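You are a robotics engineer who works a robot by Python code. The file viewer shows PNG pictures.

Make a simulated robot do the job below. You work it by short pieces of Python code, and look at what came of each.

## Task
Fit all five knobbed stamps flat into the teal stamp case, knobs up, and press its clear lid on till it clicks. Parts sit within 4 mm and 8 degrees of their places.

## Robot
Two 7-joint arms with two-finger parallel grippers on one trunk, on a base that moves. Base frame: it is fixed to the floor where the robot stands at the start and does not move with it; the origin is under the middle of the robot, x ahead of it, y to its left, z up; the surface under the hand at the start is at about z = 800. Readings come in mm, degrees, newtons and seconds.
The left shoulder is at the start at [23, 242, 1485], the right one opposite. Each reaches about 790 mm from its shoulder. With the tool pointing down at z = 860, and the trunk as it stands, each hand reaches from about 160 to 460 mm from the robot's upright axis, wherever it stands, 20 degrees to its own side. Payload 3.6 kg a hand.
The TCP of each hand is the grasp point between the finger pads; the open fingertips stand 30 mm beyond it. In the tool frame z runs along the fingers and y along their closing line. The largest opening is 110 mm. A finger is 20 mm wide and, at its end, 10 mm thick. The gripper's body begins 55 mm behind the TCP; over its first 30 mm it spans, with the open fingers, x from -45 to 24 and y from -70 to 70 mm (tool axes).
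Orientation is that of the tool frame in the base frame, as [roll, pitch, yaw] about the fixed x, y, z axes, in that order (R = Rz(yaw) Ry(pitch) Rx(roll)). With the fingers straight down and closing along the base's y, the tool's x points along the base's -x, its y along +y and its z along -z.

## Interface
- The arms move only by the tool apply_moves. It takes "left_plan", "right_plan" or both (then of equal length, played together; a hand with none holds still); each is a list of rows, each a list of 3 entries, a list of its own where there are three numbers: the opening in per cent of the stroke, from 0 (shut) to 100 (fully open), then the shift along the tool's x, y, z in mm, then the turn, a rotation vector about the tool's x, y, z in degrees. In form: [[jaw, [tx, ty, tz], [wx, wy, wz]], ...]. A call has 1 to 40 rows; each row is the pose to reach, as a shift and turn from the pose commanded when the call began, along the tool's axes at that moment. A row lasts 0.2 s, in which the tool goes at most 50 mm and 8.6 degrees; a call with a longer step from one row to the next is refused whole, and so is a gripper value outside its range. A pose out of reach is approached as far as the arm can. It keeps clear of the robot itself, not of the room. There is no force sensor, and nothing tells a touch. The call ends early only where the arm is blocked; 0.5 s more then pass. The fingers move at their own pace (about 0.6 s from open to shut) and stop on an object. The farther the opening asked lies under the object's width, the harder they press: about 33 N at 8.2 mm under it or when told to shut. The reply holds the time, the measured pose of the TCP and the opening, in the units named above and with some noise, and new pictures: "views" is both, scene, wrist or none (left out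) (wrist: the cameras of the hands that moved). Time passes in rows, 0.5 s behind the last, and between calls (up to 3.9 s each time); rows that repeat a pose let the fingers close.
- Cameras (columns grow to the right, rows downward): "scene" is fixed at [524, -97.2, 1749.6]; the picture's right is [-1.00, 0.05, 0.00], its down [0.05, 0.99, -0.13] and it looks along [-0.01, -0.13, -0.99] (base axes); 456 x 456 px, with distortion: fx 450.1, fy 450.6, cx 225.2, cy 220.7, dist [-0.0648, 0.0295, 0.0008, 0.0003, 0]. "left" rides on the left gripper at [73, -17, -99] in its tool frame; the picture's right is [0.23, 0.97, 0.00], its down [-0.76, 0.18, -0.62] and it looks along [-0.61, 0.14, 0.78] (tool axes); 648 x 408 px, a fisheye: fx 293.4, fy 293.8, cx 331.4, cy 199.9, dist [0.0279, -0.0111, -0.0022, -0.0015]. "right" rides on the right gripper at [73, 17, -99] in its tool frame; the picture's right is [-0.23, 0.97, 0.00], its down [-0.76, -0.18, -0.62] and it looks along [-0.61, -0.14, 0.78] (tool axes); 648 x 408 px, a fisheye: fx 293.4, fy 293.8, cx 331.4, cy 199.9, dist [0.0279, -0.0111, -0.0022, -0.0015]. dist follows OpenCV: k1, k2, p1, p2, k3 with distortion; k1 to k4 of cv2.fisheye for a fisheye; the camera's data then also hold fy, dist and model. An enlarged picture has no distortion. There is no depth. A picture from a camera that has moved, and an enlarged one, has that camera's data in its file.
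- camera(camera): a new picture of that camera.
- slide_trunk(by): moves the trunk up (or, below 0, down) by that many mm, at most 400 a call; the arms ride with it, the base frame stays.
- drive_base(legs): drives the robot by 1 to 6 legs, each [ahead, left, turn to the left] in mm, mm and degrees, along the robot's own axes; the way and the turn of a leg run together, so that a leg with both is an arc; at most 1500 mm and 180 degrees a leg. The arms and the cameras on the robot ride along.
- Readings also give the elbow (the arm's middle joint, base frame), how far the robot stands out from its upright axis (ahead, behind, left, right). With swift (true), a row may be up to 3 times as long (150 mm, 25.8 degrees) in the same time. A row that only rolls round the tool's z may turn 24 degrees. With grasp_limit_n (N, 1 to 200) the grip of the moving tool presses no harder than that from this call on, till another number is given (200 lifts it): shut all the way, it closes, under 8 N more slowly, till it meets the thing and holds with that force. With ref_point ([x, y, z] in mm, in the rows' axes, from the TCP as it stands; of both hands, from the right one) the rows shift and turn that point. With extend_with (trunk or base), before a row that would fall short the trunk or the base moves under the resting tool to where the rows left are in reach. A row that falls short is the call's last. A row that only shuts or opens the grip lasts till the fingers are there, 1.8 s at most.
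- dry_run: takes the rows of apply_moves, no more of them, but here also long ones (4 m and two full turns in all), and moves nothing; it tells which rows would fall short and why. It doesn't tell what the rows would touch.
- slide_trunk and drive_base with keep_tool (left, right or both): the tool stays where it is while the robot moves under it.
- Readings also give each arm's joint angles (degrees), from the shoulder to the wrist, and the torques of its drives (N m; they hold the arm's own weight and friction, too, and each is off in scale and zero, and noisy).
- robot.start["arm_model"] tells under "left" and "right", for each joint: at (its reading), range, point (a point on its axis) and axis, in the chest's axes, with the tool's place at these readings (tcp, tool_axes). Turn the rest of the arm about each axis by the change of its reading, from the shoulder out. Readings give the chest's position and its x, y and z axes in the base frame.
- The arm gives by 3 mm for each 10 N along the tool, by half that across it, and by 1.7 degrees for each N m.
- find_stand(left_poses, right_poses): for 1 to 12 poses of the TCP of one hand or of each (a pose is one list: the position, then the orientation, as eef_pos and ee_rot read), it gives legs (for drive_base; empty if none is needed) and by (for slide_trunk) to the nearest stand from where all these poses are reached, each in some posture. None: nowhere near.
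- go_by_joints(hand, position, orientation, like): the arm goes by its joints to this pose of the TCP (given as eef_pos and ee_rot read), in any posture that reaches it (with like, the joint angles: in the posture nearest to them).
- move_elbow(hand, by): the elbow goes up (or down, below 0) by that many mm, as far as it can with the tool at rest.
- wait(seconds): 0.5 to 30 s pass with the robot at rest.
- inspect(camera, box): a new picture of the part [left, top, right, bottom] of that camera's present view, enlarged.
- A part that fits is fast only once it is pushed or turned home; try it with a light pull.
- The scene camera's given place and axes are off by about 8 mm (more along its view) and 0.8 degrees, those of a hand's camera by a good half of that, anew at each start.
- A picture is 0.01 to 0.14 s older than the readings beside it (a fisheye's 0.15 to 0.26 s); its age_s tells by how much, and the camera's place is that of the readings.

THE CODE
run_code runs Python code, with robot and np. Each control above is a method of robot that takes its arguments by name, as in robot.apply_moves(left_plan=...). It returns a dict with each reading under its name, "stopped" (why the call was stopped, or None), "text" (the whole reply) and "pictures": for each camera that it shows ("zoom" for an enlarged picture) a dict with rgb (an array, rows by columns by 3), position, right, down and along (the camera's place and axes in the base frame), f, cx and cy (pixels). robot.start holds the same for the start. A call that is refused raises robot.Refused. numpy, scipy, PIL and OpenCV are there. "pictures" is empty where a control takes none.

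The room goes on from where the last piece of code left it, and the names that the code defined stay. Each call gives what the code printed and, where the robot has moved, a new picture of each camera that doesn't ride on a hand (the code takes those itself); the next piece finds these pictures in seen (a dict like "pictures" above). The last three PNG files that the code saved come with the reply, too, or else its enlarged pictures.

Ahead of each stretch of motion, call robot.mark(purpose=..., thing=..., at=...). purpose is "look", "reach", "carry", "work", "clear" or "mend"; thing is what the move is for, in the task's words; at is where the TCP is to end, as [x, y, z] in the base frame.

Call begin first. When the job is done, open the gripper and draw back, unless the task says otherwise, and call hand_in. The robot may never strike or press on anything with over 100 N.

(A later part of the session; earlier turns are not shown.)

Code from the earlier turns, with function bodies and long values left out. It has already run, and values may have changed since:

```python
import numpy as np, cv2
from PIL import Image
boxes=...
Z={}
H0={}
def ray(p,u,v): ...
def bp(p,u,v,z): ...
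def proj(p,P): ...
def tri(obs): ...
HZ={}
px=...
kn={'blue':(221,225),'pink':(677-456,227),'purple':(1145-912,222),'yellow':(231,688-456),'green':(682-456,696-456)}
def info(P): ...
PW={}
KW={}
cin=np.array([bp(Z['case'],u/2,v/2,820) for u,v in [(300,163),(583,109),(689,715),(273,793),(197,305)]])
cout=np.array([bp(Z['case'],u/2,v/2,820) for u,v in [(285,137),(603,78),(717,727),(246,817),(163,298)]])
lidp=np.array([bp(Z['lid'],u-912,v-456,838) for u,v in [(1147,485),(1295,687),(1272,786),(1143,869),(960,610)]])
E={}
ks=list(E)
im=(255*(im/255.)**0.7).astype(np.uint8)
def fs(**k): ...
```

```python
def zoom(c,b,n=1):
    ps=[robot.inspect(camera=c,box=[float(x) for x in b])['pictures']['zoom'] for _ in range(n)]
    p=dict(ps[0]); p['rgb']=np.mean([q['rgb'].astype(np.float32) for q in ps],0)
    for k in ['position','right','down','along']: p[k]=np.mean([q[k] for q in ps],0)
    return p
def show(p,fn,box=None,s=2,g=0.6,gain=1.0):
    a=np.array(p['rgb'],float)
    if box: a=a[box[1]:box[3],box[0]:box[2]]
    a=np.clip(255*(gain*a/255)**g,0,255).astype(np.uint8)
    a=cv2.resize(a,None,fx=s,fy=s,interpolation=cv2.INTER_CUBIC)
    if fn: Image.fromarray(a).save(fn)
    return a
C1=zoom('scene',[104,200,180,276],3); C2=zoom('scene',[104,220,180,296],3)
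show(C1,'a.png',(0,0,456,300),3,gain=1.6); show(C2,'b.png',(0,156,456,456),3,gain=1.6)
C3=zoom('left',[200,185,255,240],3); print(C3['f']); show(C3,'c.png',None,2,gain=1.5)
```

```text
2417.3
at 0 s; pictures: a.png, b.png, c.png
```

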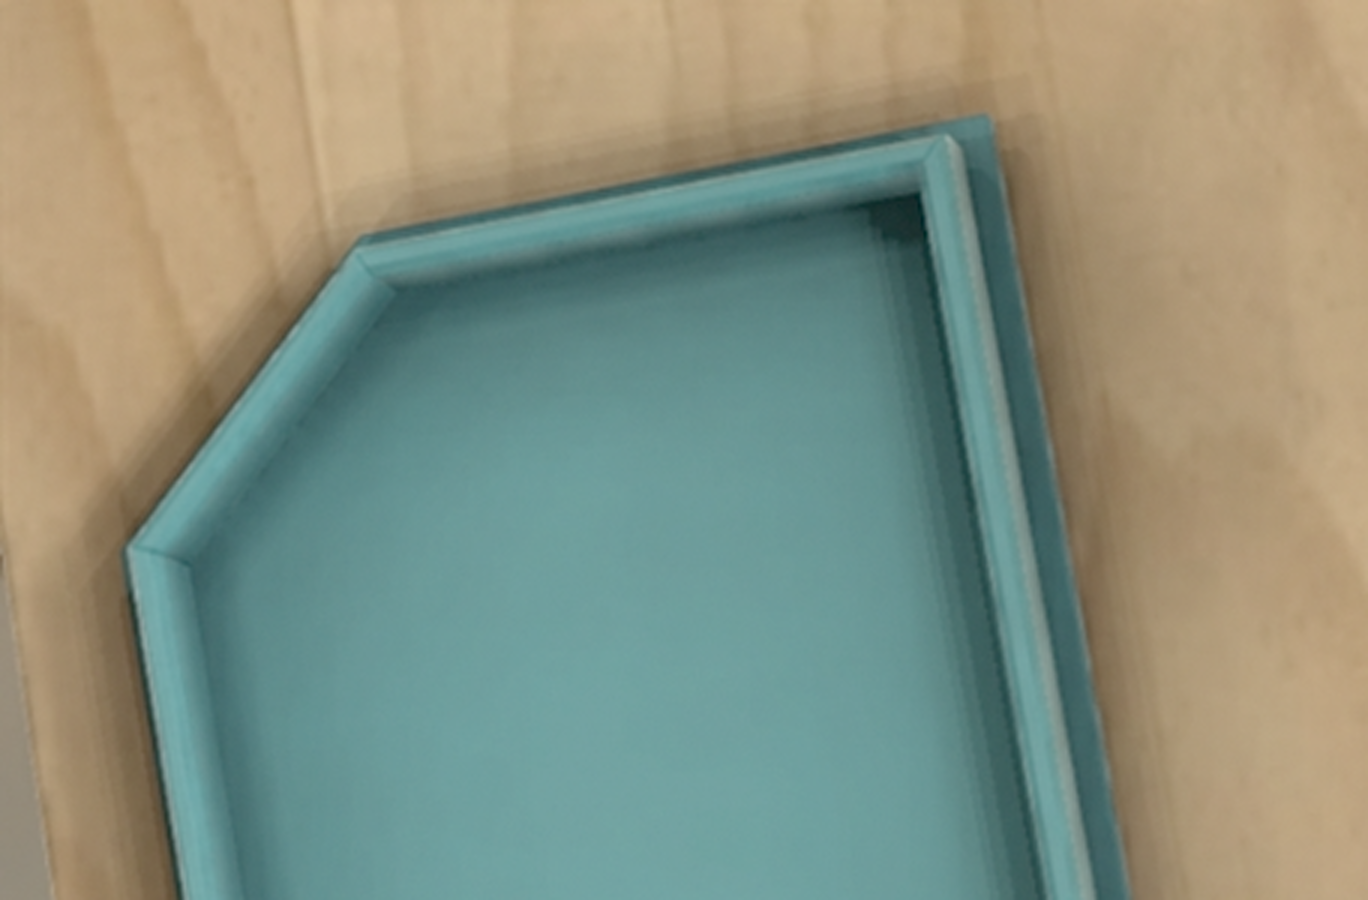

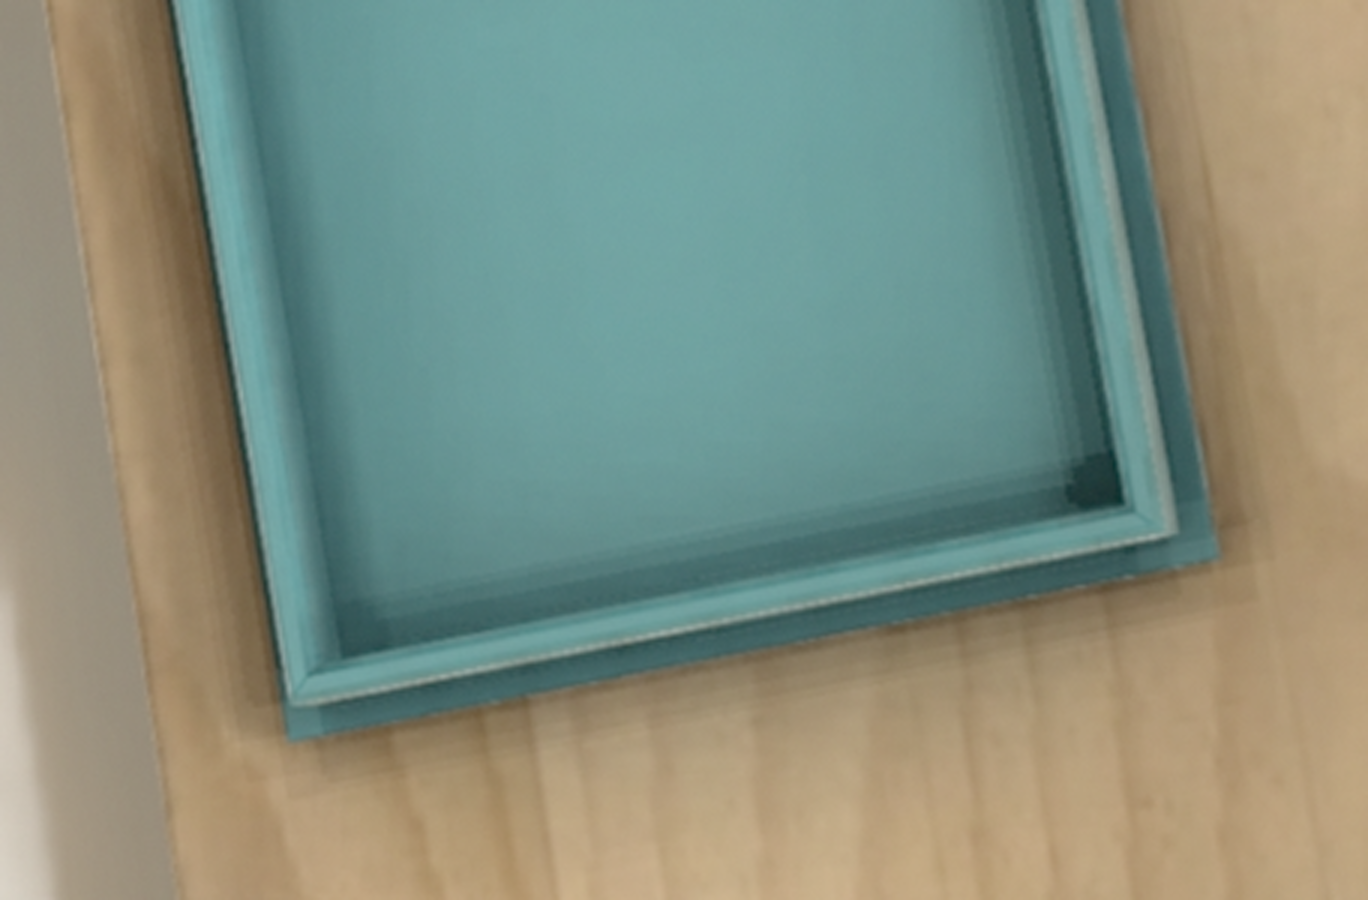

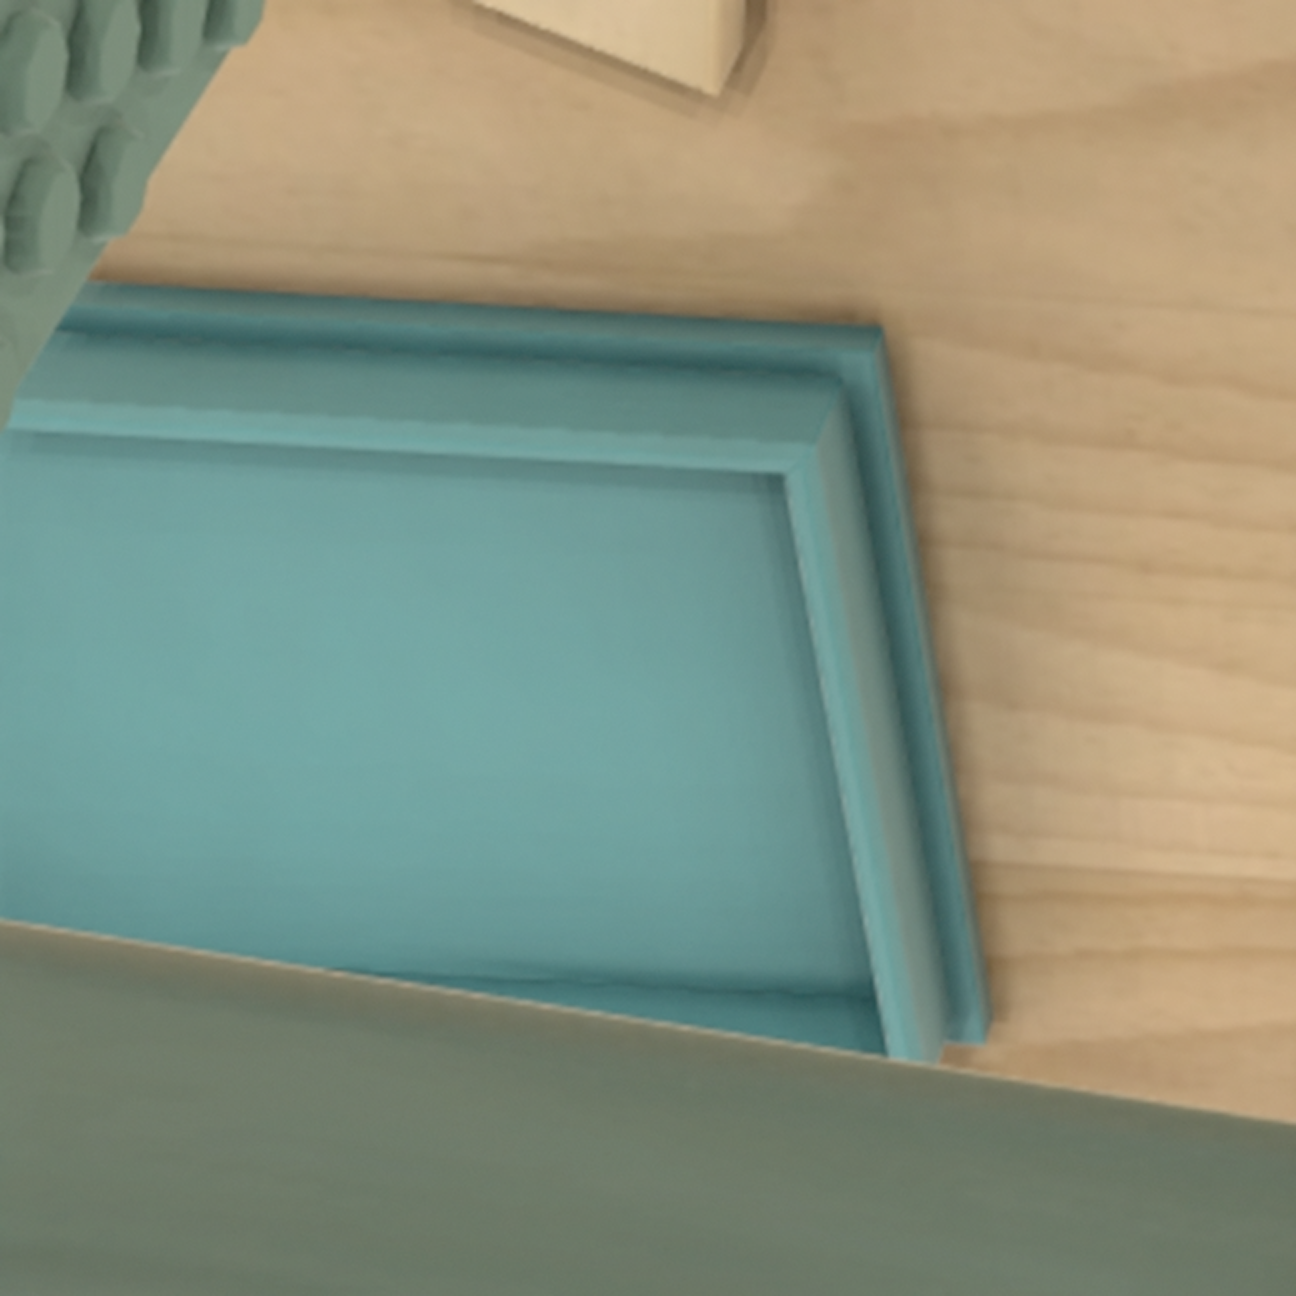

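```python
from scipy.spatial.transform import Rotation as Rot
from scipy.optimize import least_squares
AM=robot.start['arm_model']
def fk(h,q,pts=False):
    m=AM[h]; R=np.eye(3); t=np.zeros(3); PP=[]
    for i in range(7):
        a=np.array(m['axis'][i]); a=a/np.linalg.norm(a); p=np.array(m['point'][i])
        PP.append(R@p+t)
        Ri=Rot.from_rotvec(a*np.radians(q[i]-m['at'][i])).as_matrix()
        t=R@(p-Ri@p)+t; R=R@Ri
    T=R@np.array(m['tcp'])+t; A=R@np.array(m['tool_axes']).T
    return (T,A,PP) if pts else (T,A)
def Rdown(psi,tilt=0):
    # psi: heading of tool -x ; tilt>0: fingertips point ahead (body leans back towards the camera side)
    R0=np.array([[-1,0,0],[0,1,0],[0,0,-1.]])
    return Rot.from_euler('z',psi,degrees=True).as_matrix()@Rot.from_euler('y',-tilt,degrees=True).as_matrix()@R0
def eul(R): return Rot.from_matrix(R).as_euler('xyz',degrees=True)
def Rof(e): return Rot.from_euler('xyz',e,degrees=True).as_matrix()
cur={h:(np.array(robot.start[h+'_eef_pos']),Rof(robot.start[h+'_ee_rot'])) for h in ['left','right']}
def row(h,P,R,jaw,base=None):
    P0,R0=base if base is not None else cur[h]
    return [float(jaw),[float(x) for x in R0.T@(np.array(P,float)-P0)],[float(x) for x in Rot.from_matrix(R0.T@R).as_rotvec(degrees=True)]]
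for x in [500,560,620,680,740,800]:
    r=robot.dry_run(right_plan=[row('right',[x,-242,846],Rdown(0),100)])
    print(x,r['text'])
for x in [560,620,680,740,800]:
    fs(right_poses=[[x,-242,846,180,0,180]])
```

```text
500 right hand would fall short: row 1 (row 1: the arm is stretched; short by 60.0 mm and 0.0 degrees; the last pose is in reach with the trunk moved by -150.0 mm; with extend_with the robot looks for a place from which the rows are in reach)
560 right hand would fall short: row 1 (row 1: the arm is stretched; short by 107.0 mm and 0.0 degrees; the last pose is in reach with the trunk moved by -250.0 mm; with extend_with the robot looks for a place from which the rows are in reach)
620 right hand would fall short: row 1 (row 1: the arm is stretched; short by 155.0 mm and 0.0 degrees; the last pose is in reach with the trunk moved by -350.0 mm; with extend_with the robot looks for a place from which the rows are in reach)
680 right hand would fall short: row 1 (row 1: the arm is stretched; short by 205.0 mm and 0.0 degrees; the last pose is in reach with the trunk moved by -450.0 mm; with extend_with the robot looks for a place from which the rows are in reach)
740 right hand would fall short: row 1 (row 1: the arm is stretched; short by 255.0 mm and 0.0 degrees; the last pose is in reach with the trunk moved by -500.0 mm; with extend_with the robot looks for a place from which the rows are in reach)
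800 right hand would fall short: row 1 (row 1: the arm is stretched; short by 306.0 mm and 0.0 degrees; no clear posture reaches the last pose from here; it does with the base 200.0 mm ahead and 0.0 to the left and the trunk moved by -300.0; with extend_with the robot looks for a place from which the rows are in reach)
legs: []
by: -400.0
legs: []
by: -500.0
legs: [[0.0, 0.0, 15.0]]
by: -500.0
legs: [[75.0, 0.0, 0.0], [0.0, 0.0, 30.0]]
by: -400.0
legs: [[75.0, -150.0, 0.0], [0.0, 0.0, 30.0]]
by: -500.0
at 0 s; pictures: scene
```

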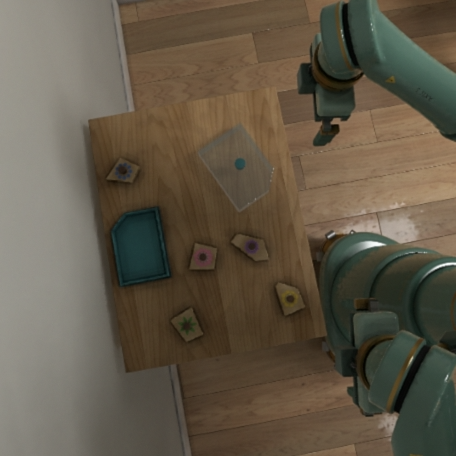

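```python
print('cabinet',bp(H0['left'],520,122,0),bp(H0['left'],556,0,0))
def chest(B,hd,dz):
    R=Rot.from_euler('z',hd,degrees=True).as_matrix()
    return np.array([B[0],B[1],0])+R@np.array([3.9,0,1484.6+dz]),R
lim=np.array(AM['right']['range'])
def ik(P,R,ch,q0,w=1e-2,h='right'):
    c,Rc=ch; Pl=Rc.T@(np.array(P,float)-c); Rl=Rc.T@R
    def f(q):
        T,A=fk(h,q)
        return np.r_[T-Pl,3*Rot.from_matrix(Rl.T@A).as_rotvec(degrees=True),w*(q-q0)]
    lo=lim[:,0].copy();hi=lim[:,1].copy();lo[6]=-500;hi[6]=500
    s=least_squares(f,np.clip(q0,lo+.1,hi-.1),bounds=(lo,hi))
    return s.x,np.linalg.norm(s.fun[:6])
def walk(ch,q,P0,psi0,P1,psi1,n=6):
    for s in np.linspace(0,1,n+1)[1:]:
        q,e=ik(np.array(P0)*(1-s)+np.array(P1)*s,Rdown(psi0*(1-s)+psi1*s),ch,q)
    return q,e
seq=[('yel',[394,-52,846],14),('yelP',[722,-185,850],8),('pink',[567,-145,846],-100),('pinkP',[715,-128,850],14),('pur',[466,-162,846],100),('purP',[695,-228,850],-31),('blue',[729,-336,846],90),('blueP',[675,-193,850],-47),('grn',[606,-8,846],20),('grnP',[665,-137,850],7),('lid',[483,-327,870],-70),('lidP',[697,-175,880],86)]
for B,hd in [((30,-40),45),((80,-110),30),((70,-60),40)]:
    print(B,hd)
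    q=np.array(AM['right']['at']); ch=chest(B,hd,-150)
    T,A=fk('right',q); P=ch[0]+ch[1]@T; psi=hd
    for dz in np.linspace(-150,-330,5):
        ch=chest(B,hd,dz); q,e=ik(P,Rdown(psi),ch,q)
    print(' start',P,q,round(e,1))
    for n,P1,p1 in seq:
        q,e=walk(ch,q,P,psi,P1,p1,4); P,psi=P1,p1
        el=ch[0]+ch[1]@fk('right',q,True)[2][3]
        print('  ',n,p1,q,round(e,1),el)
```

```text
cabinet [ 520.7 1038.4    0. ] [-128.6  949.3    0. ]
(30, -40) 45
 start [545.8 -32.  951.4] [ 58.  -23.   55.2 111.3  37.2 164.   31.7] 26.8
   yel 14 [ -8.2 -23.   12.3 143.8  79.4 164.  103.7] 31.9 [ 126.1 -121.3  864.2]
   yelP 8 [ 46.1  16.   55.2  72.8  93.  142.7  98.1] 0.0 [ 452.2 -113.5  963.7]
   pink -100 [ 37.9 -12.   60.4 114.9  61.4 164.  173.8] 0.0 [332.2 -23.  918.9]
   pinkP 14 [ 50.4   8.2  56.3  73.8  89.  138.1  97.6] 0.0 [439.7 -69.1 973. ]
   pur 100 [ 37.1 -23.   69.8 134.   56.2 164.  -41.4] 13.0 [281.7   6.8 923.4]
   purP -31 [ 39.5  17.3  56.9  81.6  87.6 154.5 123. ] 0.0 [ 438.9 -137.   940.8]
   blue 90 [ 32.   37.8  54.   62.2 117.6 141.2  15.5] 0.0 [ 462.9 -245.3  967. ]
   blueP -47 [ 37.5  12.2  53.7  88.2  79.3 164.  133.6] 0.0 [ 419.1 -118.1  927.5]
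   grn 20 [ 41.7 -14.1  45.2  95.4  76.1 151.2  91.3] 0.0 [333.5   0.8 938.9]
   grnP 7 [ 43.8   2.4  55.8  90.   78.6 152.3  89.1] 0.0 [403.9 -60.  941.9]
   lid -70 [ 47.2   4.2  91.2 129.   54.4 159.5  99.8] 0.0 [414.1 -70.8 944.5]
   lidP 86 [ 62.9   4.   74.2  83.3  73.5 128.6  12.8] 0.0 [ 450.   -32.3 1021.3]
(80, -110) 30
 start [ 580.3 -235.8  951.4] [ 58.  -23.   55.2 111.3  37.2 164.   31.7] 26.8
   yel 14 [ -5.1 -23.  -17.4 128.1  75.9 164.  119.8] 28.5 [ 158.5 -193.7  869.7]
   yelP 8 [ 48.9  -1.8  33.6  68.7  97.6 141.3 114.7] 0.0 [ 441.8 -187.3  967.8]
   pink -100 [ 27.3 -23.   26.3 108.2  69.  164.  199.5] 8.2 [ 302.5 -133.5  907.4]
   pinkP 14 [ 51.1  -6.7  31.9  64.8  98.5 136.9 117.9] 0.0 [ 434.  -160.   978.6]
   pur 100 [  1.6 -23.    8.9 132.4  76.2 164.    8.2] 30.1 [ 194.1 -187.1  866.8]
   purP -31 [ 42.7  -1.4  35.   81.1  88.2 154.1 137.3] 0.0 [ 424.3 -200.9  941.5]
   blue 90 [ 40.2  17.7  31.8  71.  109.3 149.9  19.5] 0.0 [ 455.9 -298.7  947.6]
   blueP -47 [ 39.   -2.7  27.6  85.   84.2 164.  151.5] 0.0 [ 408.1 -198.3  928.4]
   grn 20 [ 39.3 -18.8  12.3  78.4  92.6 151.2 118.8] 0.0 [ 356.  -120.2  943. ]
   grnP 7 [ 40.5  -8.3  24.7  82.7  87.  157.7 108.5] 0.0 [ 396.8 -168.2  936. ]
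   lid -70 [ 44.1 -23.   69.4 133.1  48.3 164.  111.1] 16.6 [ 358.8 -116.3  948.4]
   lidP 86 [ 55.6 -14.6  49.1  78.7  77.6 139.1  26. ] 0.0 [ 421.4 -125.6  996.9]
(70, -60) 40
 start [584.6 -97.  951.4] [ 58.  -23.   55.2 111.3  37.2 164.   31.7] 26.8
   yel 14 [-12.6 -23.   -3.2 142.5  76.2 164.  111.3] 29.1 [ 137.9 -157.4  868.9]
   yelP 8 [ 43.5   6.9  47.7  81.   87.4 151.4  94.4] 0.0 [ 454.  -130.1  945.7]
   pink -100 [ 34.3 -21.5  51.7 119.   60.1 164.  178. ] 0.0 [323.9 -40.9 918.5]
   pinkP 14 [ 50.   -3.   52.9  80.4  84.3 139.8  97.1] 0.0 [440.1 -74.  967.6]
   pur 100 [  0.3 -23.   30.8 142.3  79.9 164.   -3.4] 33.1 [ 194.2 -130.   862. ]
   purP -31 [ 38.6   7.5  51.   89.9  77.2 164.  115.8] 0.0 [ 441.4 -146.3  927.1]
   blue 90 [ 39.6  22.4  58.1  75.2  95.3 147.8   1.9] 0.0 [ 479.7 -217.   949.7]
   blueP -47 [ 39.5   0.3  51.   95.1  71.9 164.  131.5] 0.0 [ 421.7 -112.2  925.9]
   grn 20 [ 39.2 -22.7  38.1  97.   75.4 149.8  96.6] 0.0 [332.9 -19.3 941. ]
   grnP 7 [ 43.5  -8.5  51.4  95.5  74.8 152.1  90.1] 0.0 [402.6 -65.5 941.1]
   lid -70 [ 47.3  -7.7  87.1 136.9  53.4 160.   99.7] 0.0 [412.1 -71.7 943.7]
   lidP 86 [ 62.7  -8.2  71.6  90.3  71.4 128.9  13.2] 0.0 [ 448.4  -35.6 1019.6]
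at 0 s; pictures: none, as the robot has not moved
```

```python
def ik2(P,R,ch,q0,h='right'):
    c,Rc=ch; Pl=Rc.T@(np.array(P,float)-c); Rl=Rc.T@R
    mid=lim.mean(1);hw=(lim[:,1]-lim[:,0])/2
    def f(q):
        T,A=fk(h,q); z=((q-mid)/hw)[:6]
        return np.r_[T-Pl,3*Rot.from_matrix(Rl.T@A).as_rotvec(degrees=True),1.0*z**4]
    lo=lim[:,0].copy();hi=lim[:,1].copy();lo[6]=-500;hi[6]=500
    s=least_squares(f,np.clip(q0,lo+.1,hi-.1),bounds=(lo,hi))
    return s.x,np.linalg.norm(s.fun[:6])
for B,hd,dz in [((30,-40),45,-300),((80,-110),30,-300),((70,-60),40,-270)]:
    print(B,hd,dz)
    ch=chest(B,hd,dz); q=np.array([30,30,-20,100,100,130,90.]); P=np.array([500,-100,900.]);psi=0
    for n,P1,p1 in seq:
        for s in [.33,.66,1]:
            q,e=ik2(np.array(P)*(1-s)+np.array(P1)*s,Rdown(psi*(1-s)+p1*s),ch,q)
        P,psi=P1,p1
        el=ch[0]+ch[1]@fk('right',q,True)[2][3]
        print('  ',n,p1,q,round(e,1),el)
```

```text
(30, -40) 45 -300
   yel 14 [ -4.7  37.2 -14.  137.8 151.6 156.4 183.7] 0.0 [ 352.2 -318.2  930.7]
   yelP 8 [ 69.5   8.4  91.6  70.   78.  101.9 105.8] 0.0 [ 471.3  -45.4 1077.4]
   pink -100 [ 95.6  -8.9 124.9 112.3  80.4  66.2 202.8] 0.0 [ 420.3   44.1 1198.7]
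   pinkP 14 [ 70.    1.8  89.9  71.   77.7 101.5 105.8] 0.0 [ 451.4  -15.1 1078.4]
   pur 100 [101.7  -9.9 136.1 133.4  98.7  59.3 -18.4] 0.0 [ 411.6   47.9 1227.7]
   purP -31 [ 69.5   8.7  94.9  79.   77.8 102.1 134.7] 0.0 [ 472.   -47.3 1076.4]
   blue 90 [ 63.7  28.8  93.9  58.8  81.7 103.8  13.1] 0.0 [ 505.6 -154.9 1068.4]
   blueP -47 [ 71.4   1.7  96.3  85.6  77.3 100.2 151.7] 0.0 [ 452.2  -13.5 1083. ]
   grn 20 [ 99.4 -15.  132.2  92.9  64.8  58.9 118.3] 0.0 [ 391.3   64.5 1216. ]
   grnP 7 [ 77.1  -5.2 101.2  87.5  75.1  92.4 105.5] 0.0 [ 432.5   20.7 1109.3]
   lid -70 [ 76.2   9.  110.9 126.6  80.9 100.9 124.5] 0.0 [ 477.8  -40.8 1102.3]
   lidP 86 [ 76.    2.6  94.9  81.2  72.  101.   22.6] 0.0 [ 460.6  -12.4 1107.6]
(80, -110) 30 -300
   yel 14 [ 26.7  23.1 -51.2 122.  151.2 157.4 193.2] 0.0 [ 401.3 -320.7  928.9]
   yelP 8 [ 48.2  -3.2  37.5  65.7 102.2 131.3 120.9] 0.0 [ 436.3 -183.5  993.9]
   pink -100 [ 25.  -21.5  26.1 105.5  77.7 158.8 207. ] 0.0 [ 298.3 -144.7  928.6]
   pinkP 14 [ 47.2  -2.3  24.3  61.7 111.5 132.6 126.5] 0.0 [ 435.  -183.5  992.5]
   pur 100 [  2.1 -23.   11.8 128.   78.1 164.    8.3] 14.4 [ 196.8 -187.2  896.6]
   purP -31 [ 45.6  -7.2  46.1  78.4  92.5 135.3 145.7] 0.0 [ 417.2 -173.   980.8]
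   blue 90 [ 68.2  -0.8  86.1  68.   79.5 102.8  20.5] 0.0 [ 485.4 -183.7 1070.9]
   blueP -47 [ 40.8  -9.1  37.7  82.4  92.7 142.1 163.5] 0.0 [ 396.6 -169.8  964.8]
   grn 20 [ 37.3  -0.3 -12.4  75.6 128.6 146.8 143.9] 0.0 [ 400.6 -194.6  954.2]
   grnP 7 [ 34.1  10.8   0.2  80.  126.1 152.  137.2] 0.0 [ 420.1 -260.2  947.5]
   lid -70 [-17.1  37.8  18.7 133.6 156.1 160.2 224.9] 0.0 [ 282.1 -501.8  946.7]
   lidP 86 [ 38.6  19.7  -2.9  76.6 133.9 153.8  56.9] 0.0 [ 451.8 -294.5  973.3]
(70, -60) 40 -270
   yel 14 [  0.8  30.4 -29.  132.9 145.4 152.9 187.5] 0.0 [ 359.5 -322.4  938.9]
   yelP 8 [ 61.9  -3.3  83.9  75.   85.1 104.9 108. ] 0.0 [ 462.9  -59.7 1070.2]
   pink -100 [ 22.1 -17.1  45.8 113.2  86.3 151.8 201.8] 0.0 [299.5 -89.4 940.6]
   pinkP 14 [ 47.4  -3.6  57.6  74.4  96.2 123.4 109.4] 0.0 [ 431.   -78.7 1014.8]
   pur 100 [  1.9 -23.   37.  133.   83.4 164.   -4.1] 1.3 [ 200.8 -127.6  921.8]
   purP -31 [ 68.   -3.3  95.9  84.2  81.7  97.3 137.7] 0.0 [ 471.8  -52.3 1095. ]
   blue 90 [ 62.   15.3  93.   68.7  85.1 102.2  12.2] 0.0 [ 511.9 -148.7 1075.7]
   blueP -47 [ 79.5  -7.7 109.8  89.5  77.5  81.7 157.9] 0.0 [ 468.1  -22.2 1148.3]
   grn 20 [100.9 -19.9 143.6  91.3  63.2  47.7 127.9] 0.0 [ 413.7   30.7 1248.7]
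   grnP 7 [ 88.2 -11.3 120.9  89.9  73.   69.  114.4] 0.0 [ 457.4   -2.7 1190.4]
   lid -70 [ 78.   -1.7 118.5 131.2  91.   92.5 126.6] 0.0 [ 485.8  -47.9 1136.3]
   lidP 86 [ 82.3  -7.6 107.1  85.8  72.1  84.9  29. ] 0.0 [ 471.   -20.8 1164.4]
at 0 s; pictures: none, as the robot has not moved
```

```python
def wrap(a): return (a+180)%360-180
def ikfix(P,R,ch,q0,j3,h):
    c,Rc=ch; Pl=Rc.T@(np.array(P,float)-c); Rl=Rc.T@R
    def f(x):
        q=np.r_[x[:2],j3,x[2:]]; T,A=fk(h,q)
        return np.r_[T-Pl,3*Rot.from_matrix(Rl.T@A).as_rotvec(degrees=True)]
    s=least_squares(f,np.r_[q0[:2],q0[3:]],max_nfev=40)
    q=np.r_[s.x[:2],j3,s.x[2:]]
    return wrap(q),np.linalg.norm(s.fun)
def enum(h,ch,P,psi,j3s=(-80,-60,-40,-20,0,20,40,60),seeds=((110,140,100),(40,-140,-100),(90,-120,120),(-90,120,0))):
    for j3 in j3s:
        out=[]
        for sd in seeds:
            q,e=ikfix(P,Rdown(psi),ch,np.array([40,20,j3,90,*sd],float),j3,h)
            if e<1 and not any(np.abs(wrap(q-o)).max()<2 for o in out): out.append(q)
        s=''
        for q in sorted(out,key=lambda q:-q[5]):
            ok=np.all((q>lim[:,0])[:6]&(q<lim[:,1])[:6])
            s+=' '+('OK' if ok else '--')+str(np.round(q).astype(int).tolist())
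        if out:
            el=ch[0]+ch[1]@fk(h,out[0],True)[2][3]; print('   ',s,'el',el.round())
ch=chest((80,-110),30,-300)
for n,P in [('yel',[394,-52,846]),('pink',[567,-145,846]),('case',[700,-170,850]),('blue',[729,-336,846]),('lid',[483,-327,870])]:
    print(n); enum('right',ch,P,0)
```

```text
yel
     OK[53, 34, -80, 122, 98, -118, 154] el [ 488. -325. 1022.]
     --[34, 28, -60, 122, 171, 142, -133] OK[34, 28, -60, 122, 102, -142, 158] el [ 434. -327.  956.]
     --[-5, -47, 0, 122, 79, 136, 135] --[-5, -47, 0, 122, 1, -136, 57] el [ 117. -104.  971.]
     --[2, -68, 20, 122, 84, 106, 140] --[2, -68, 20, 122, -29, -106, 27] el [ 106.  -43. 1062.]
     --[17, -76, 40, 122, 85, 94, 141] --[17, -76, 40, 122, -38, -94, 17] el [ 114.  -25. 1103.]
     --[34, -79, 60, 122, 86, 88, 141] --[34, -79, 60, 122, -43, -88, 13] el [ 121.  -17. 1125.]
pink
     OK[61, 54, -80, 105, -140, 98, -128] OK[61, 54, -80, 105, 100, -98, 111] el [ 497. -421. 1089.]
     OK[46, 51, -60, 105, -153, 111, -139] OK[46, 51, -60, 105, 99, -111, 113] el [ 478. -420. 1045.]
     OK[33, 43, -40, 105, 99, -127, 116] el [ 449. -406.  994.]
     OK[22, 29, -20, 105, 101, -152, 121] el [ 405. -364.  938.]
     --[22, -16, 20, 105, 67, 178, 95] --[22, -16, 20, 105, 64, -178, 92] el [ 305. -172.  915.]
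     --[33, -32, 40, 105, 81, 139, 113] --[33, -32, 40, 105, 7, -139, 38] el [291. -95. 965.]
     --[46, -41, 60, 105, 81, 118, 116] --[46, -41, 60, 105, -19, -118, 16] el [ 294.  -51. 1021.]
case
     OK[67, 48, -80, 72, -131, 95, -154] OK[67, 48, -80, 72, 106, -95, 83] el [ 514. -383. 1101.]
     OK[56, 45, -60, 72, -147, 106, -162] OK[56, 45, -60, 72, 100, -106, 85] el [ 501. -379. 1065.]
     --[47, 39, -40, 72, -167, 118, -173] OK[47, 39, -40, 72, 93, -118, 87] el [ 486. -364. 1027.]
     --[40, 29, -20, 72, 168, 132, 170] OK[40, 29, -20, 72, 84, -132, 86] el [ 465. -332.  990.]
     OK[38, 16, 0, 72, 137, 143, 148] OK[38, 16, 0, 72, 70, -143, 81] el [ 443. -281.  966.]
     OK[40, 3, 20, 72, 112, 144, 132] OK[40, 3, 20, 72, 45, -144, 66] el [ 425. -218.  964.]
     OK[47, -9, 40, 72, 96, 133, 126] OK[47, -9, 40, 72, 14, -133, 44] el [ 416. -160.  988.]
     OK[56, -17, 60, 72, 87, 118, 125] OK[56, -17, 60, 72, -14, -118, 25] el [ 415. -119. 1028.]
blue
     OK[64, 64, -80, 68, -121, 88, -172] OK[64, 64, -80, 68, 110, -88, 59] el [ 484. -465. 1119.]
     OK[52, 62, -60, 68, -133, 96, -176] OK[52, 62, -60, 68, 105, -96, 62] el [ 476. -465. 1093.]
     OK[42, 58, -40, 68, -148, 105, 177] OK[42, 58, -40, 68, 99, -105, 63] el [ 468. -458. 1063.]
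     --[34, 50, -20, 68, -167, 117, 166] OK[34, 50, -20, 68, 91, -117, 65] el [ 458. -439. 1028.]
     --[31, 39, 0, 68, 166, 130, 149] OK[31, 39, 0, 68, 80, -130, 63] el [ 450. -400.  992.]
     OK[34, 25, 20, 68, 135, 140, 128] OK[34, 25, 20, 68, 62, -140, 56] el [ 447. -341.  971.]
     OK[42, 13, 40, 68, 110, 137, 114] OK[42, 13, 40, 68, 34, -137, 38] el [ 452. -276.  976.]
     OK[52, 4, 60, 68, 94, 124, 109] OK[52, 4, 60, 68, 1, -124, 16] el [ 465. -222. 1007.]
lid
     OK[50, 93, -80, 134, -133, 79, -128] OK[50, 93, -80, 134, 92, -79, 97] el [ 389. -572. 1181.]
     OK[29, 93, -60, 134, -132, 78, -127] OK[29, 93, -60, 134, 92, -78, 97] el [ 391. -571. 1187.]
     OK[8, 95, -40, 134, -131, 76, -125] OK[8, 95, -40, 134, 91, -75, 97] el [ 396. -568. 1195.]
     OK[-15, 100, -20, 134, -127, 68, -120] OK[-45, 146, -20, 134, 51, -12, 128] OK[-15, 100, -20, 134, 90, -68, 97] el [ 483. -365. 1347.]
     OK[-45, 80, 20, 134, -140, 92, -137] --[-16, 34, 20, 134, 134, -180, 132] el [ 277. -487.  934.]
     --[29, -24, 60, 134, 49, 177, 42] --[29, -24, 60, 134, 43, -177, 36] el [ 303. -138.  935.]
at 0 s; pictures: none, as the robot has not moved
```

```python
seqL=[('grn',[606,-8,846],20),('grnP',[665,-137,850],7),('pur',[466,-162,846],25),('purP',[695,-228,850],-106),('pink',[567,-145,846],-106),('pinkP',[715,-128,850],8),('yel',[394,-52,846],14),('yelP',[722,-185,850],8),('blue',[729,-336,846],8),('blueP',[675,-193,850],-130),('lid',[483,-327,870],-148),('lidP',[697,-175,880],8)]
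for B,hd,dz in [((130,-420),-15,-300)]:
    ch=chest(B,hd,dz); print(B,hd,dz,'shoulder',ch[0]+ch[1]@np.array([19.5,241.8,0]))
    for n,P,psi in seqL:
        print(n,psi); enum('left',ch,P,psi,j3s=(-85,-60,-35),seeds=((100,-110,60),))
# gripper width, from its own camera (points on the face x=24)
def toolpt(p,P0,R0,u,v,x):
    o,d=ray(p,u,v); o=R0.T@(o-P0); d=R0.T@d; return o+d*(x-o[0])/d[0]
for u,v in [(254,430),(1030,547),(186,548),(1078,654),(192,574),(1066,669),(103,745),(1120,810),(162,505)]:
    print((u,v),toolpt(H0['left'],*cur['left'],u/2,v/2,24))
for u,v in [(441,238),(410,236),(868,326),(841,375)]:
    print('tip',(u,v),toolpt(H0['left'],*cur['left'],u/2,v/2,10),toolpt(H0['left'],*cur['left'],u/2,v/2,-10))
```

```text
(130, -420) -15 -300 shoulder [ 215.2 -192.5 1184.6]
grn 20
     OK[61, 82, -85, 93, 107, -79, 69] el [ 357.   85. 1152.]
     OK[40, 81, -60, 93, 106, -84, 70] el [ 351.   86. 1136.]
     OK[20, 77, -35, 93, 104, -91, 72] el [ 343.   84. 1112.]
grnP 7
     OK[67, 62, -85, 87, 106, -89, 74] el [ 436.   20. 1122.]
     OK[50, 60, -60, 87, 102, -101, 76] el [ 424.   17. 1081.]
     OK[35, 52, -35, 87, 98, -116, 79] el [ 410.   -1. 1032.]
pur 25
     OK[53, 81, -85, 133, 88, -85, 121] el [ 355.   84. 1140.]
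     OK[30, 80, -60, 133, 89, -90, 121] el [ 344.   86. 1122.]
     OK[8, 75, -35, 133, 90, -98, 121] el [ 327.   85. 1093.]
purP -106
     OK[70, 48, -85, 78, 106, -93, -32] el [ 481.  -45. 1107.]
     OK[55, 44, -60, 78, 100, -108, -29] el [ 466.  -53. 1059.]
     OK[43, 36, -35, 78, 93, -125, -27] el [ 448.  -81. 1007.]
pink -106
     OK[61, 74, -85, 112, 99, -86, -26] el [ 389.   62. 1132.]
     OK[40, 72, -60, 112, 98, -94, -25] el [ 377.   63. 1101.]
     OK[21, 65, -35, 112, 98, -107, -23] el [ 359.   55. 1057.]
pinkP 8
     OK[70, 55, -85, 70, 109, -90, 65] el [ 462.  -11. 1117.]
     OK[55, 52, -60, 70, 102, -102, 68] el [ 451.  -16. 1077.]
     OK[44, 45, -35, 70, 94, -116, 70] el [ 441.  -36. 1033.]
yel 14
     OK[36, 106, -85, 138, 76, -58, 88] el [ 263.  113. 1234.]
     OK[5, 109, -60, 138, 70, -47, 92] el [ 301.   98. 1265.]
     OK[-41, 132, -35, 138, 22, -20, 141] el [ 419.    4. 1319.]
yelP 8
     OK[71, 48, -85, 69, 108, -91, 72] el [ 480.  -43. 1111.]
     OK[57, 45, -60, 69, 100, -105, 75] el [ 468.  -49. 1068.]
     OK[46, 38, -35, 69, 91, -120, 76] el [ 455.  -74. 1023.]
blue 8
     OK[72, 27, -85, 58, 106, -94, 82] el [ 514. -153. 1098.]
     OK[61, 24, -60, 58, 94, -109, 85] el [ 498. -162. 1054.]
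     OK[52, 16, -35, 58, 79, -122, 84] el [ 480. -191. 1017.]
blueP -130
     OK[69, 55, -85, 85, 106, -91, -57] el [ 461.  -12. 1113.]
     OK[52, 52, -60, 85, 101, -105, -54] el [ 446.  -18. 1066.]
     OK[39, 43, -35, 85, 96, -123, -51] el [ 430.  -42. 1013.]
lid -148
     OK[63, 48, -85, 126, 100, -107, -22] el [ 468.  -39. 1082.]
     OK[41, 44, -60, 126, 105, -129, -17] el [ 431.  -47. 1011.]
lidP 8
     OK[73, 55, -85, 81, 110, -95, 78] el [ 465.  -12. 1127.]
     OK[57, 52, -60, 81, 105, -109, 81] el [ 454.  -18. 1082.]
     OK[44, 44, -35, 81, 100, -126, 85] el [ 443.  -42. 1031.]
(254, 430) [ 24.  -54.6 -54.9]
(1030, 547) [ 24.   51.4 -53.7]
(186, 548) [ 24.  -53.9 -72.8]
(1078, 654) [ 24.   51.6 -72.3]
(192, 574) [ 24.  -51.6 -75.4]
(1066, 669) [ 24.   47.9 -74.4]
(103, 745) [ 24.  -53.  -95.2]
(1120, 810) [ 24.   49.4 -94.9]
(162, 505) [ 24.  -59.9 -68.8]
tip (441, 238) [ 10.  -57.4  30.7] [-10.  -70.3  71.4]
tip (410, 236) [ 10.  -65.1  29.1] [-10.  -80.4  69.4]
tip (868, 326) [10.  54.7 31.3] [-10.   77.1  72.2]
tip (841, 375) [10.  39.1  3.9] [-10.   56.5  36.2]
at 0 s; pictures: none, as the robot has not moved
```

```python
LOG=[]
last={}
def upd(r):
    global last
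    last=r
    print('t',r['t'],'stopped',r['stopped'],'L',r['left_eef_pos'],r['left_ee_rot'],'open',r['left_opening'],'q',r['left_joint angles'])
    return r
# scene pictures at 6x before the hand covers anything
SZ={}
for k,b in boxes.items():
    if k in ('case',): continue
    SZ[k]=zoom('scene',b,4)
SZ['case1']=C1; SZ['case2']=C2
for k in HZ: HZ[k]['hand']=('left' if k[0]=='L' else 'right'); HZ[k]['pose']=cur[HZ[k]['hand']]
C3['hand']='left'; C3['pose']=cur['left']
robot.mark(purpose='reach',thing='green stamp',at=[348,13,934])
r=upd(robot.slide_trunk(by=-200)); print(r['text'])
```

```text
t 3.0 stopped None L [348.6, 13.2, 935.2] [179.9, 0.0, 179.9] open 109.8 q [78.2, 14.9, -102.7, 105.4, 98.4, -93.9, 122.5]
t: 3.0
left_eef_pos: [348.6, 13.2, 935.2]
left_ee_rot: [179.9, 0.0, 179.9]
left_opening: 109.8
left_joint angles: [78.2, 14.9, -102.7, 105.4, 98.4, -93.9, 122.5]
left_joint torques: [12.26, -0.61, 5.09, 2.92, 0.02, -0.07, 0.22]
left_elbow: [342.5, 292.6, 1192.0]
right_eef_pos: [367.0, -359.1, 899.8]
right_ee_rot: [-180.0, 0.0, -180.0]
right_opening: 109.9
right_joint angles: [11.1, 5.5, 17.9, 110.0, 108.9, 164.3, 88.7]
right_joint torques: [8.54, 3.31, 0.74, 6.0, 0.06, 0.02, 0.06]
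right_elbow: [111.0, -283.3, 983.5]
trunk travel left (down, up): [-399.0, 365.0]
robot x, y, heading: [-0.8, 0.3, -0.2]
stands out: [419.0, 281.0, 352.0, 429.0]
chest position: [27.6, 0.6, 1285.3]
chest axes: [[0.9973, 0.0, -0.0738], [0.0, 1.0, -0.0001], [0.0738, 0.0001, 0.9973]]
at 3 s; pictures: scene, 072_zoom.png, 073_zoom.png, 074_zoom.png
```

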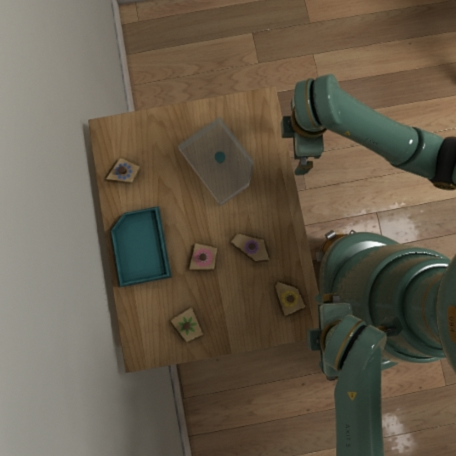

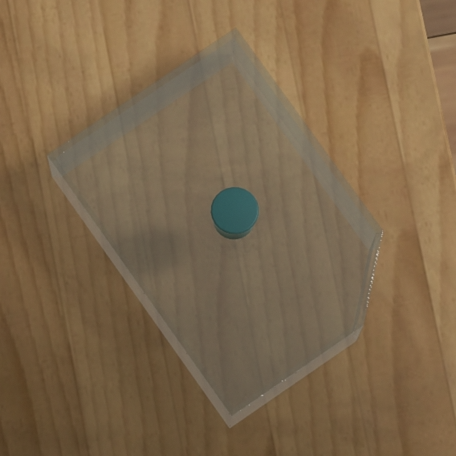

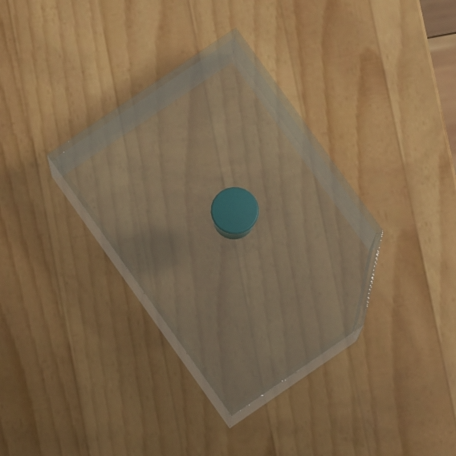

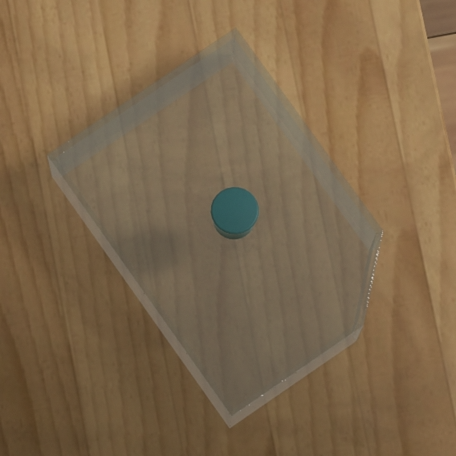

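```python
SZ2={}
b2=dict(boxes); b2['lid']=[166,110,269,213]
for k,b in b2.items(): SZ2[k]=zoom('scene',b,2)
for k in ['blue','pink','purple','yellow','green','case']:
    a=cv2.cvtColor((SZ[k] if k in SZ else Z[k])['rgb'].astype(np.float32),cv2.COLOR_RGB2GRAY); b=cv2.cvtColor(SZ2[k]['rgb'],cv2.COLOR_RGB2GRAY)
    print(k,cv2.phaseCorrelate(a[100:356,100:356].copy(),b[100:356,100:356].copy()))
show(SZ2['lid'],'a.png',None,2,g=0.8)
H1={}
for c in ['left','right']:
    H1[c]=robot.camera(camera=c)['pictures'][c]
Image.fromarray(np.vstack([H1['left']['rgb'],H1['right']['rgb']])).resize((972,1224),Image.BICUBIC).save('b.png')
```

```text
blue ((0.06503705047256858, -0.02621308717934312), 0.7993430905044079)
pink ((0.04884489932993574, -0.03437643001322499), 0.8641457865014672)
purple ((0.04352491384528889, 0.0667470059928803), 0.8866541939787567)
yellow ((-0.060479463963247326, -0.010536994910836484), 0.8314711560960859)
green ((-0.024849596731854717, 0.08189715647498019), 0.7896021560300142)
case ((0.1168805254505827, -0.03574154741829716), 0.934497274691239)
at 3 s; pictures: a.png, b.png
```

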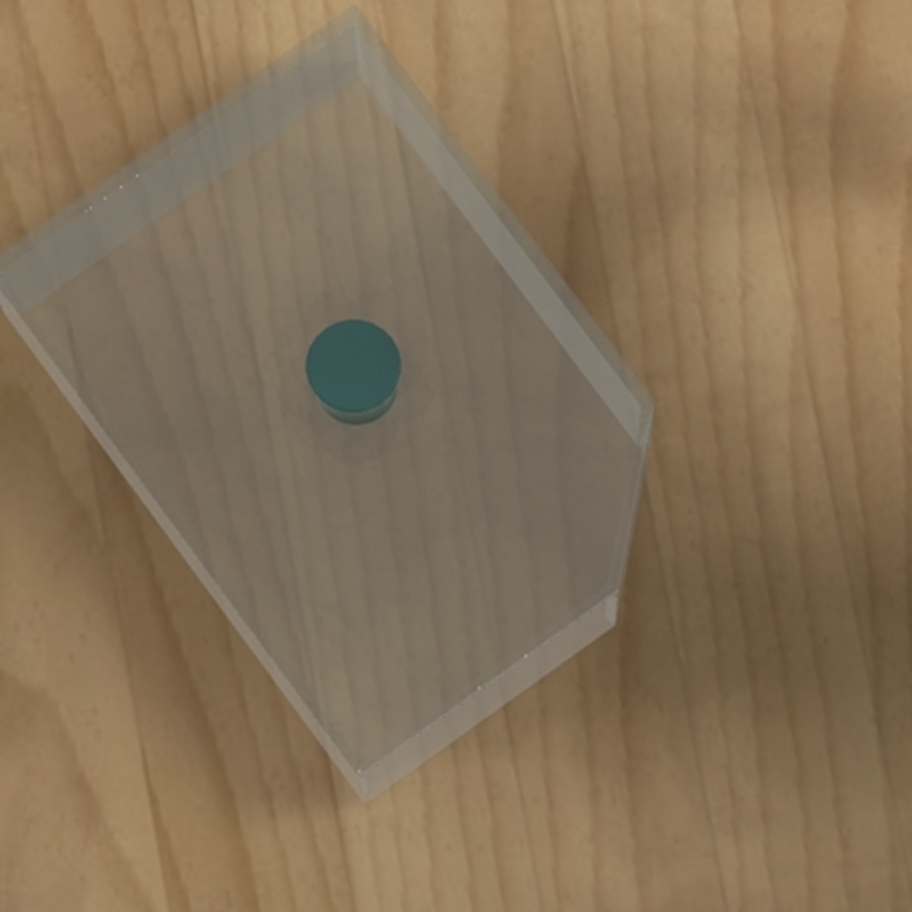

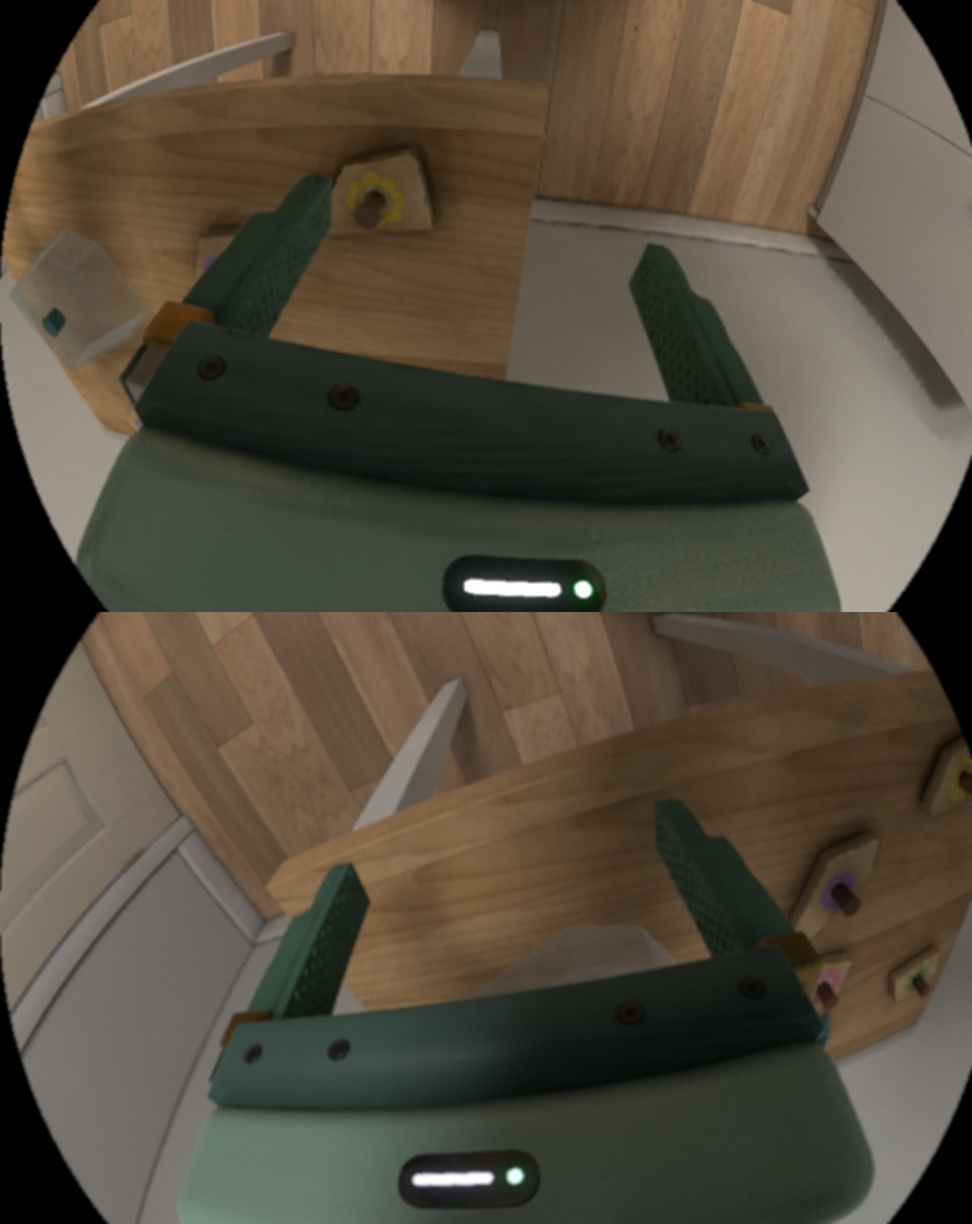

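```python
def pose(h='left'): return np.array(last[h+'_eef_pos']),Rof(last[h+'_ee_rot'])
def hz(b,n=2,h='left'):
    p=zoom(h,b,n); p['hand']=h; p['pose']=pose(h); p['open']=last[h+'_opening']; return p
HZ['Ly1']=hz([195,80,305,190]); HZ['Lfr']=hz([400,140,510,250]); HZ['Llid1']=hz([5,145,115,255])
HZ['Rp1']=hz([510,130,610,230],h='right')
SZ['lid2']=zoom('scene',[170,110,268,208],3)
Image.fromarray(np.hstack([show(HZ['Ly1'],None,s=1,g=.8),show(HZ['Lfr'],None,s=1,g=.8)])).save('a.png')
# path check of the base against the table legs
legs=np.array([[360,-4],[431,-457]])
def basepoly(x,y,hd):
    pts=np.array([[205,0],[200,180],[140,268],[40,245],[-281,40],[-281,-40],[40,-245],[140,-268],[200,-180]],float)
    R=Rot.from_euler('z',hd,degrees=True).as_matrix()[:2,:2]; return pts@R.T+[x,y]
# one arc leg: (ahead,left) along the robot's own axes while it turns
for leg in [(130,-420,-15),(184,-400,-15)]:
    x=y=0;hd=0;md=[1e9,1e9];N=50
    for i in range(N):
        a=np.radians(hd+leg[2]/N/2); x+=(leg[0]*np.cos(a)-leg[1]*np.sin(a))/N; y+=(leg[0]*np.sin(a)+leg[1]*np.cos(a))/N; hd+=leg[2]/N
        pl=basepoly(x,y,hd).astype(np.float32)
        md=[min(m,-cv2.pointPolygonTest(pl,(float(l[0]),float(l[1])),True)) for m,l in zip(md,legs)]
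    print(leg,x,y,hd,md)
```

```text
(130, -420, -15) 73.85557756393084 -432.13917232942873 -15.000000000000014 [98.22960867311542, 148.25290818280837]
(184, -400, -15) 129.84397683682133 -419.3951420209404 -15.000000000000014 [72.90264027811341, 96.74607270877274]
at 3 s; pictures: a.png
```

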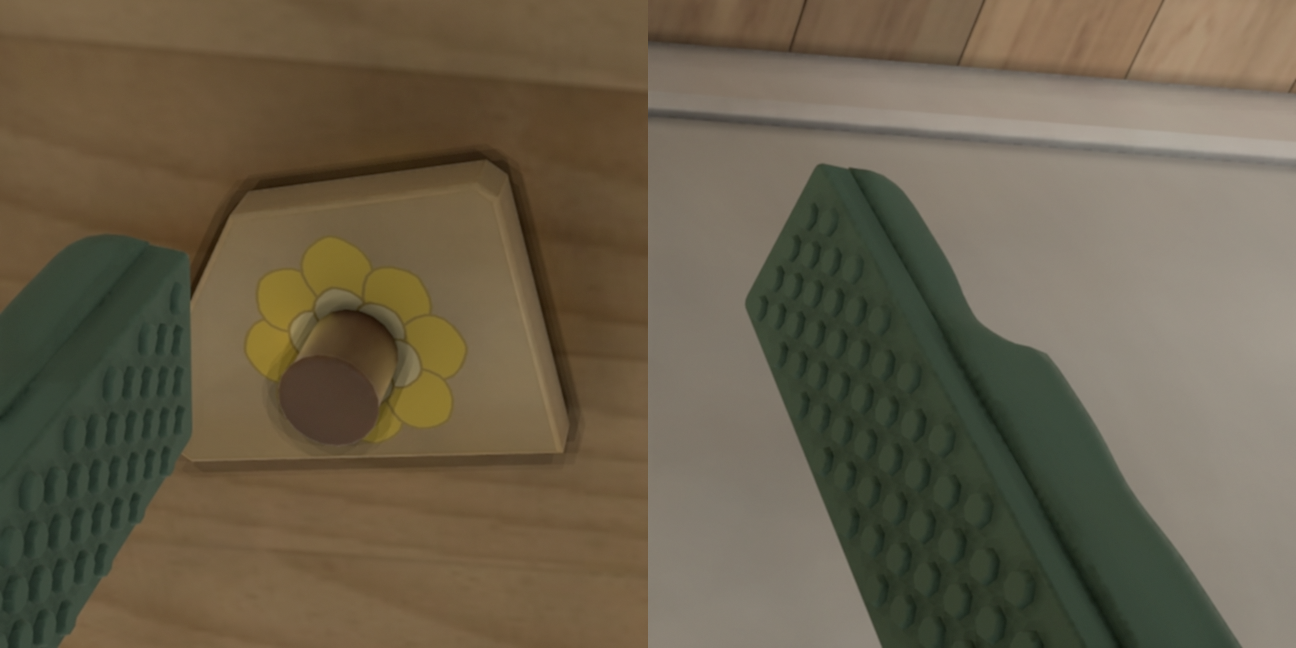

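```python
robot.mark(purpose='reach',thing='green stamp',at=[348,13,935])
r=upd(robot.drive_base(legs=[[153,-395,-15]],keep_tool='left')); print(r['text'])
if r['stopped'] is None:
    r=upd(robot.slide_trunk(by=-90,keep_tool='left')); print(r['text'])
```

```text
t 12.2 stopped None L [346.2, 14.0, 934.8] [-179.9, -0.2, -179.9] open 109.8 q [68.4, 117.8, -114.4, 132.8, 77.9, -56.2, 52.7]
t: 12.2
left_eef_pos: [346.2, 14.0, 934.8]
left_ee_rot: [-179.9, -0.2, -179.9]
left_opening: 109.8
left_joint angles: [68.4, 117.8, -114.4, 132.8, 77.9, -56.2, 52.7]
left_joint torques: [-0.84, 4.67, 2.08, 2.46, -0.03, 0.05, 0.16]
left_elbow: [166.9, 122.3, 1326.8]
right_eef_pos: [360.3, -852.1, 898.9]
right_ee_rot: [180.0, 0.0, 165.2]
right_opening: 109.9
right_joint angles: [11.2, 4.7, 18.4, 109.7, 109.2, 163.0, 88.9]
right_joint torques: [8.83, 3.23, 0.58, 6.12, 0.01, 0.03, 0.04]
right_elbow: [134.2, -704.2, 980.1]
trunk travel left (down, up): [-400.0, 363.0]
robot x, y, heading: [93.3, -406.7, -14.9]
stands out: [412.0, 312.0, 596.0, 429.0]
chest position: [124.5, -417.7, 1287.0]
chest axes: [[0.9637, -0.257, -0.0729], [0.2577, 0.9662, -0.0001], [0.0705, -0.0187, 0.9973]]
t 14.2 stopped None L [346.6, 14.1, 935.2] [-179.9, -0.2, 180.0] open 109.8 q [65.7, 134.6, -96.8, 142.2, 96.9, -63.4, 41.6]
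t: 14.2
left_eef_pos: [346.6, 14.1, 935.2]
left_ee_rot: [-179.9, -0.2, 180.0]
left_opening: 109.8
left_joint angles: [65.7, 134.6, -96.8, 142.2, 96.9, -63.4, 41.6]
left_joint torques: [-1.93, 5.24, 2.56, 1.36, -0.1, 0.0, 0.23]
left_elbow: [124.9, 81.2, 1301.6]
right_eef_pos: [359.7, -851.2, 810.7]
right_ee_rot: [180.0, 0.0, 165.2]
right_opening: 109.9
right_joint angles: [9.2, 9.9, 15.5, 114.3, 117.1, 162.9, 95.7]
right_joint torques: [7.19, 3.33, 1.54, 6.04, 0.02, -0.08, 0.02]
right_elbow: [120.3, -730.3, 890.5]
trunk travel left (down, up): [-310.0, 453.0]
robot x, y, heading: [93.3, -406.6, -14.9]
stands out: [415.0, 312.0, 549.0, 429.0]
chest position: [146.9, -423.4, 1198.4]
chest axes: [[0.9571, -0.2552, -0.1373], [0.2576, 0.9662, -0.0002], [0.1327, -0.0352, 0.9905]]
at 14 s; pictures: scene
```

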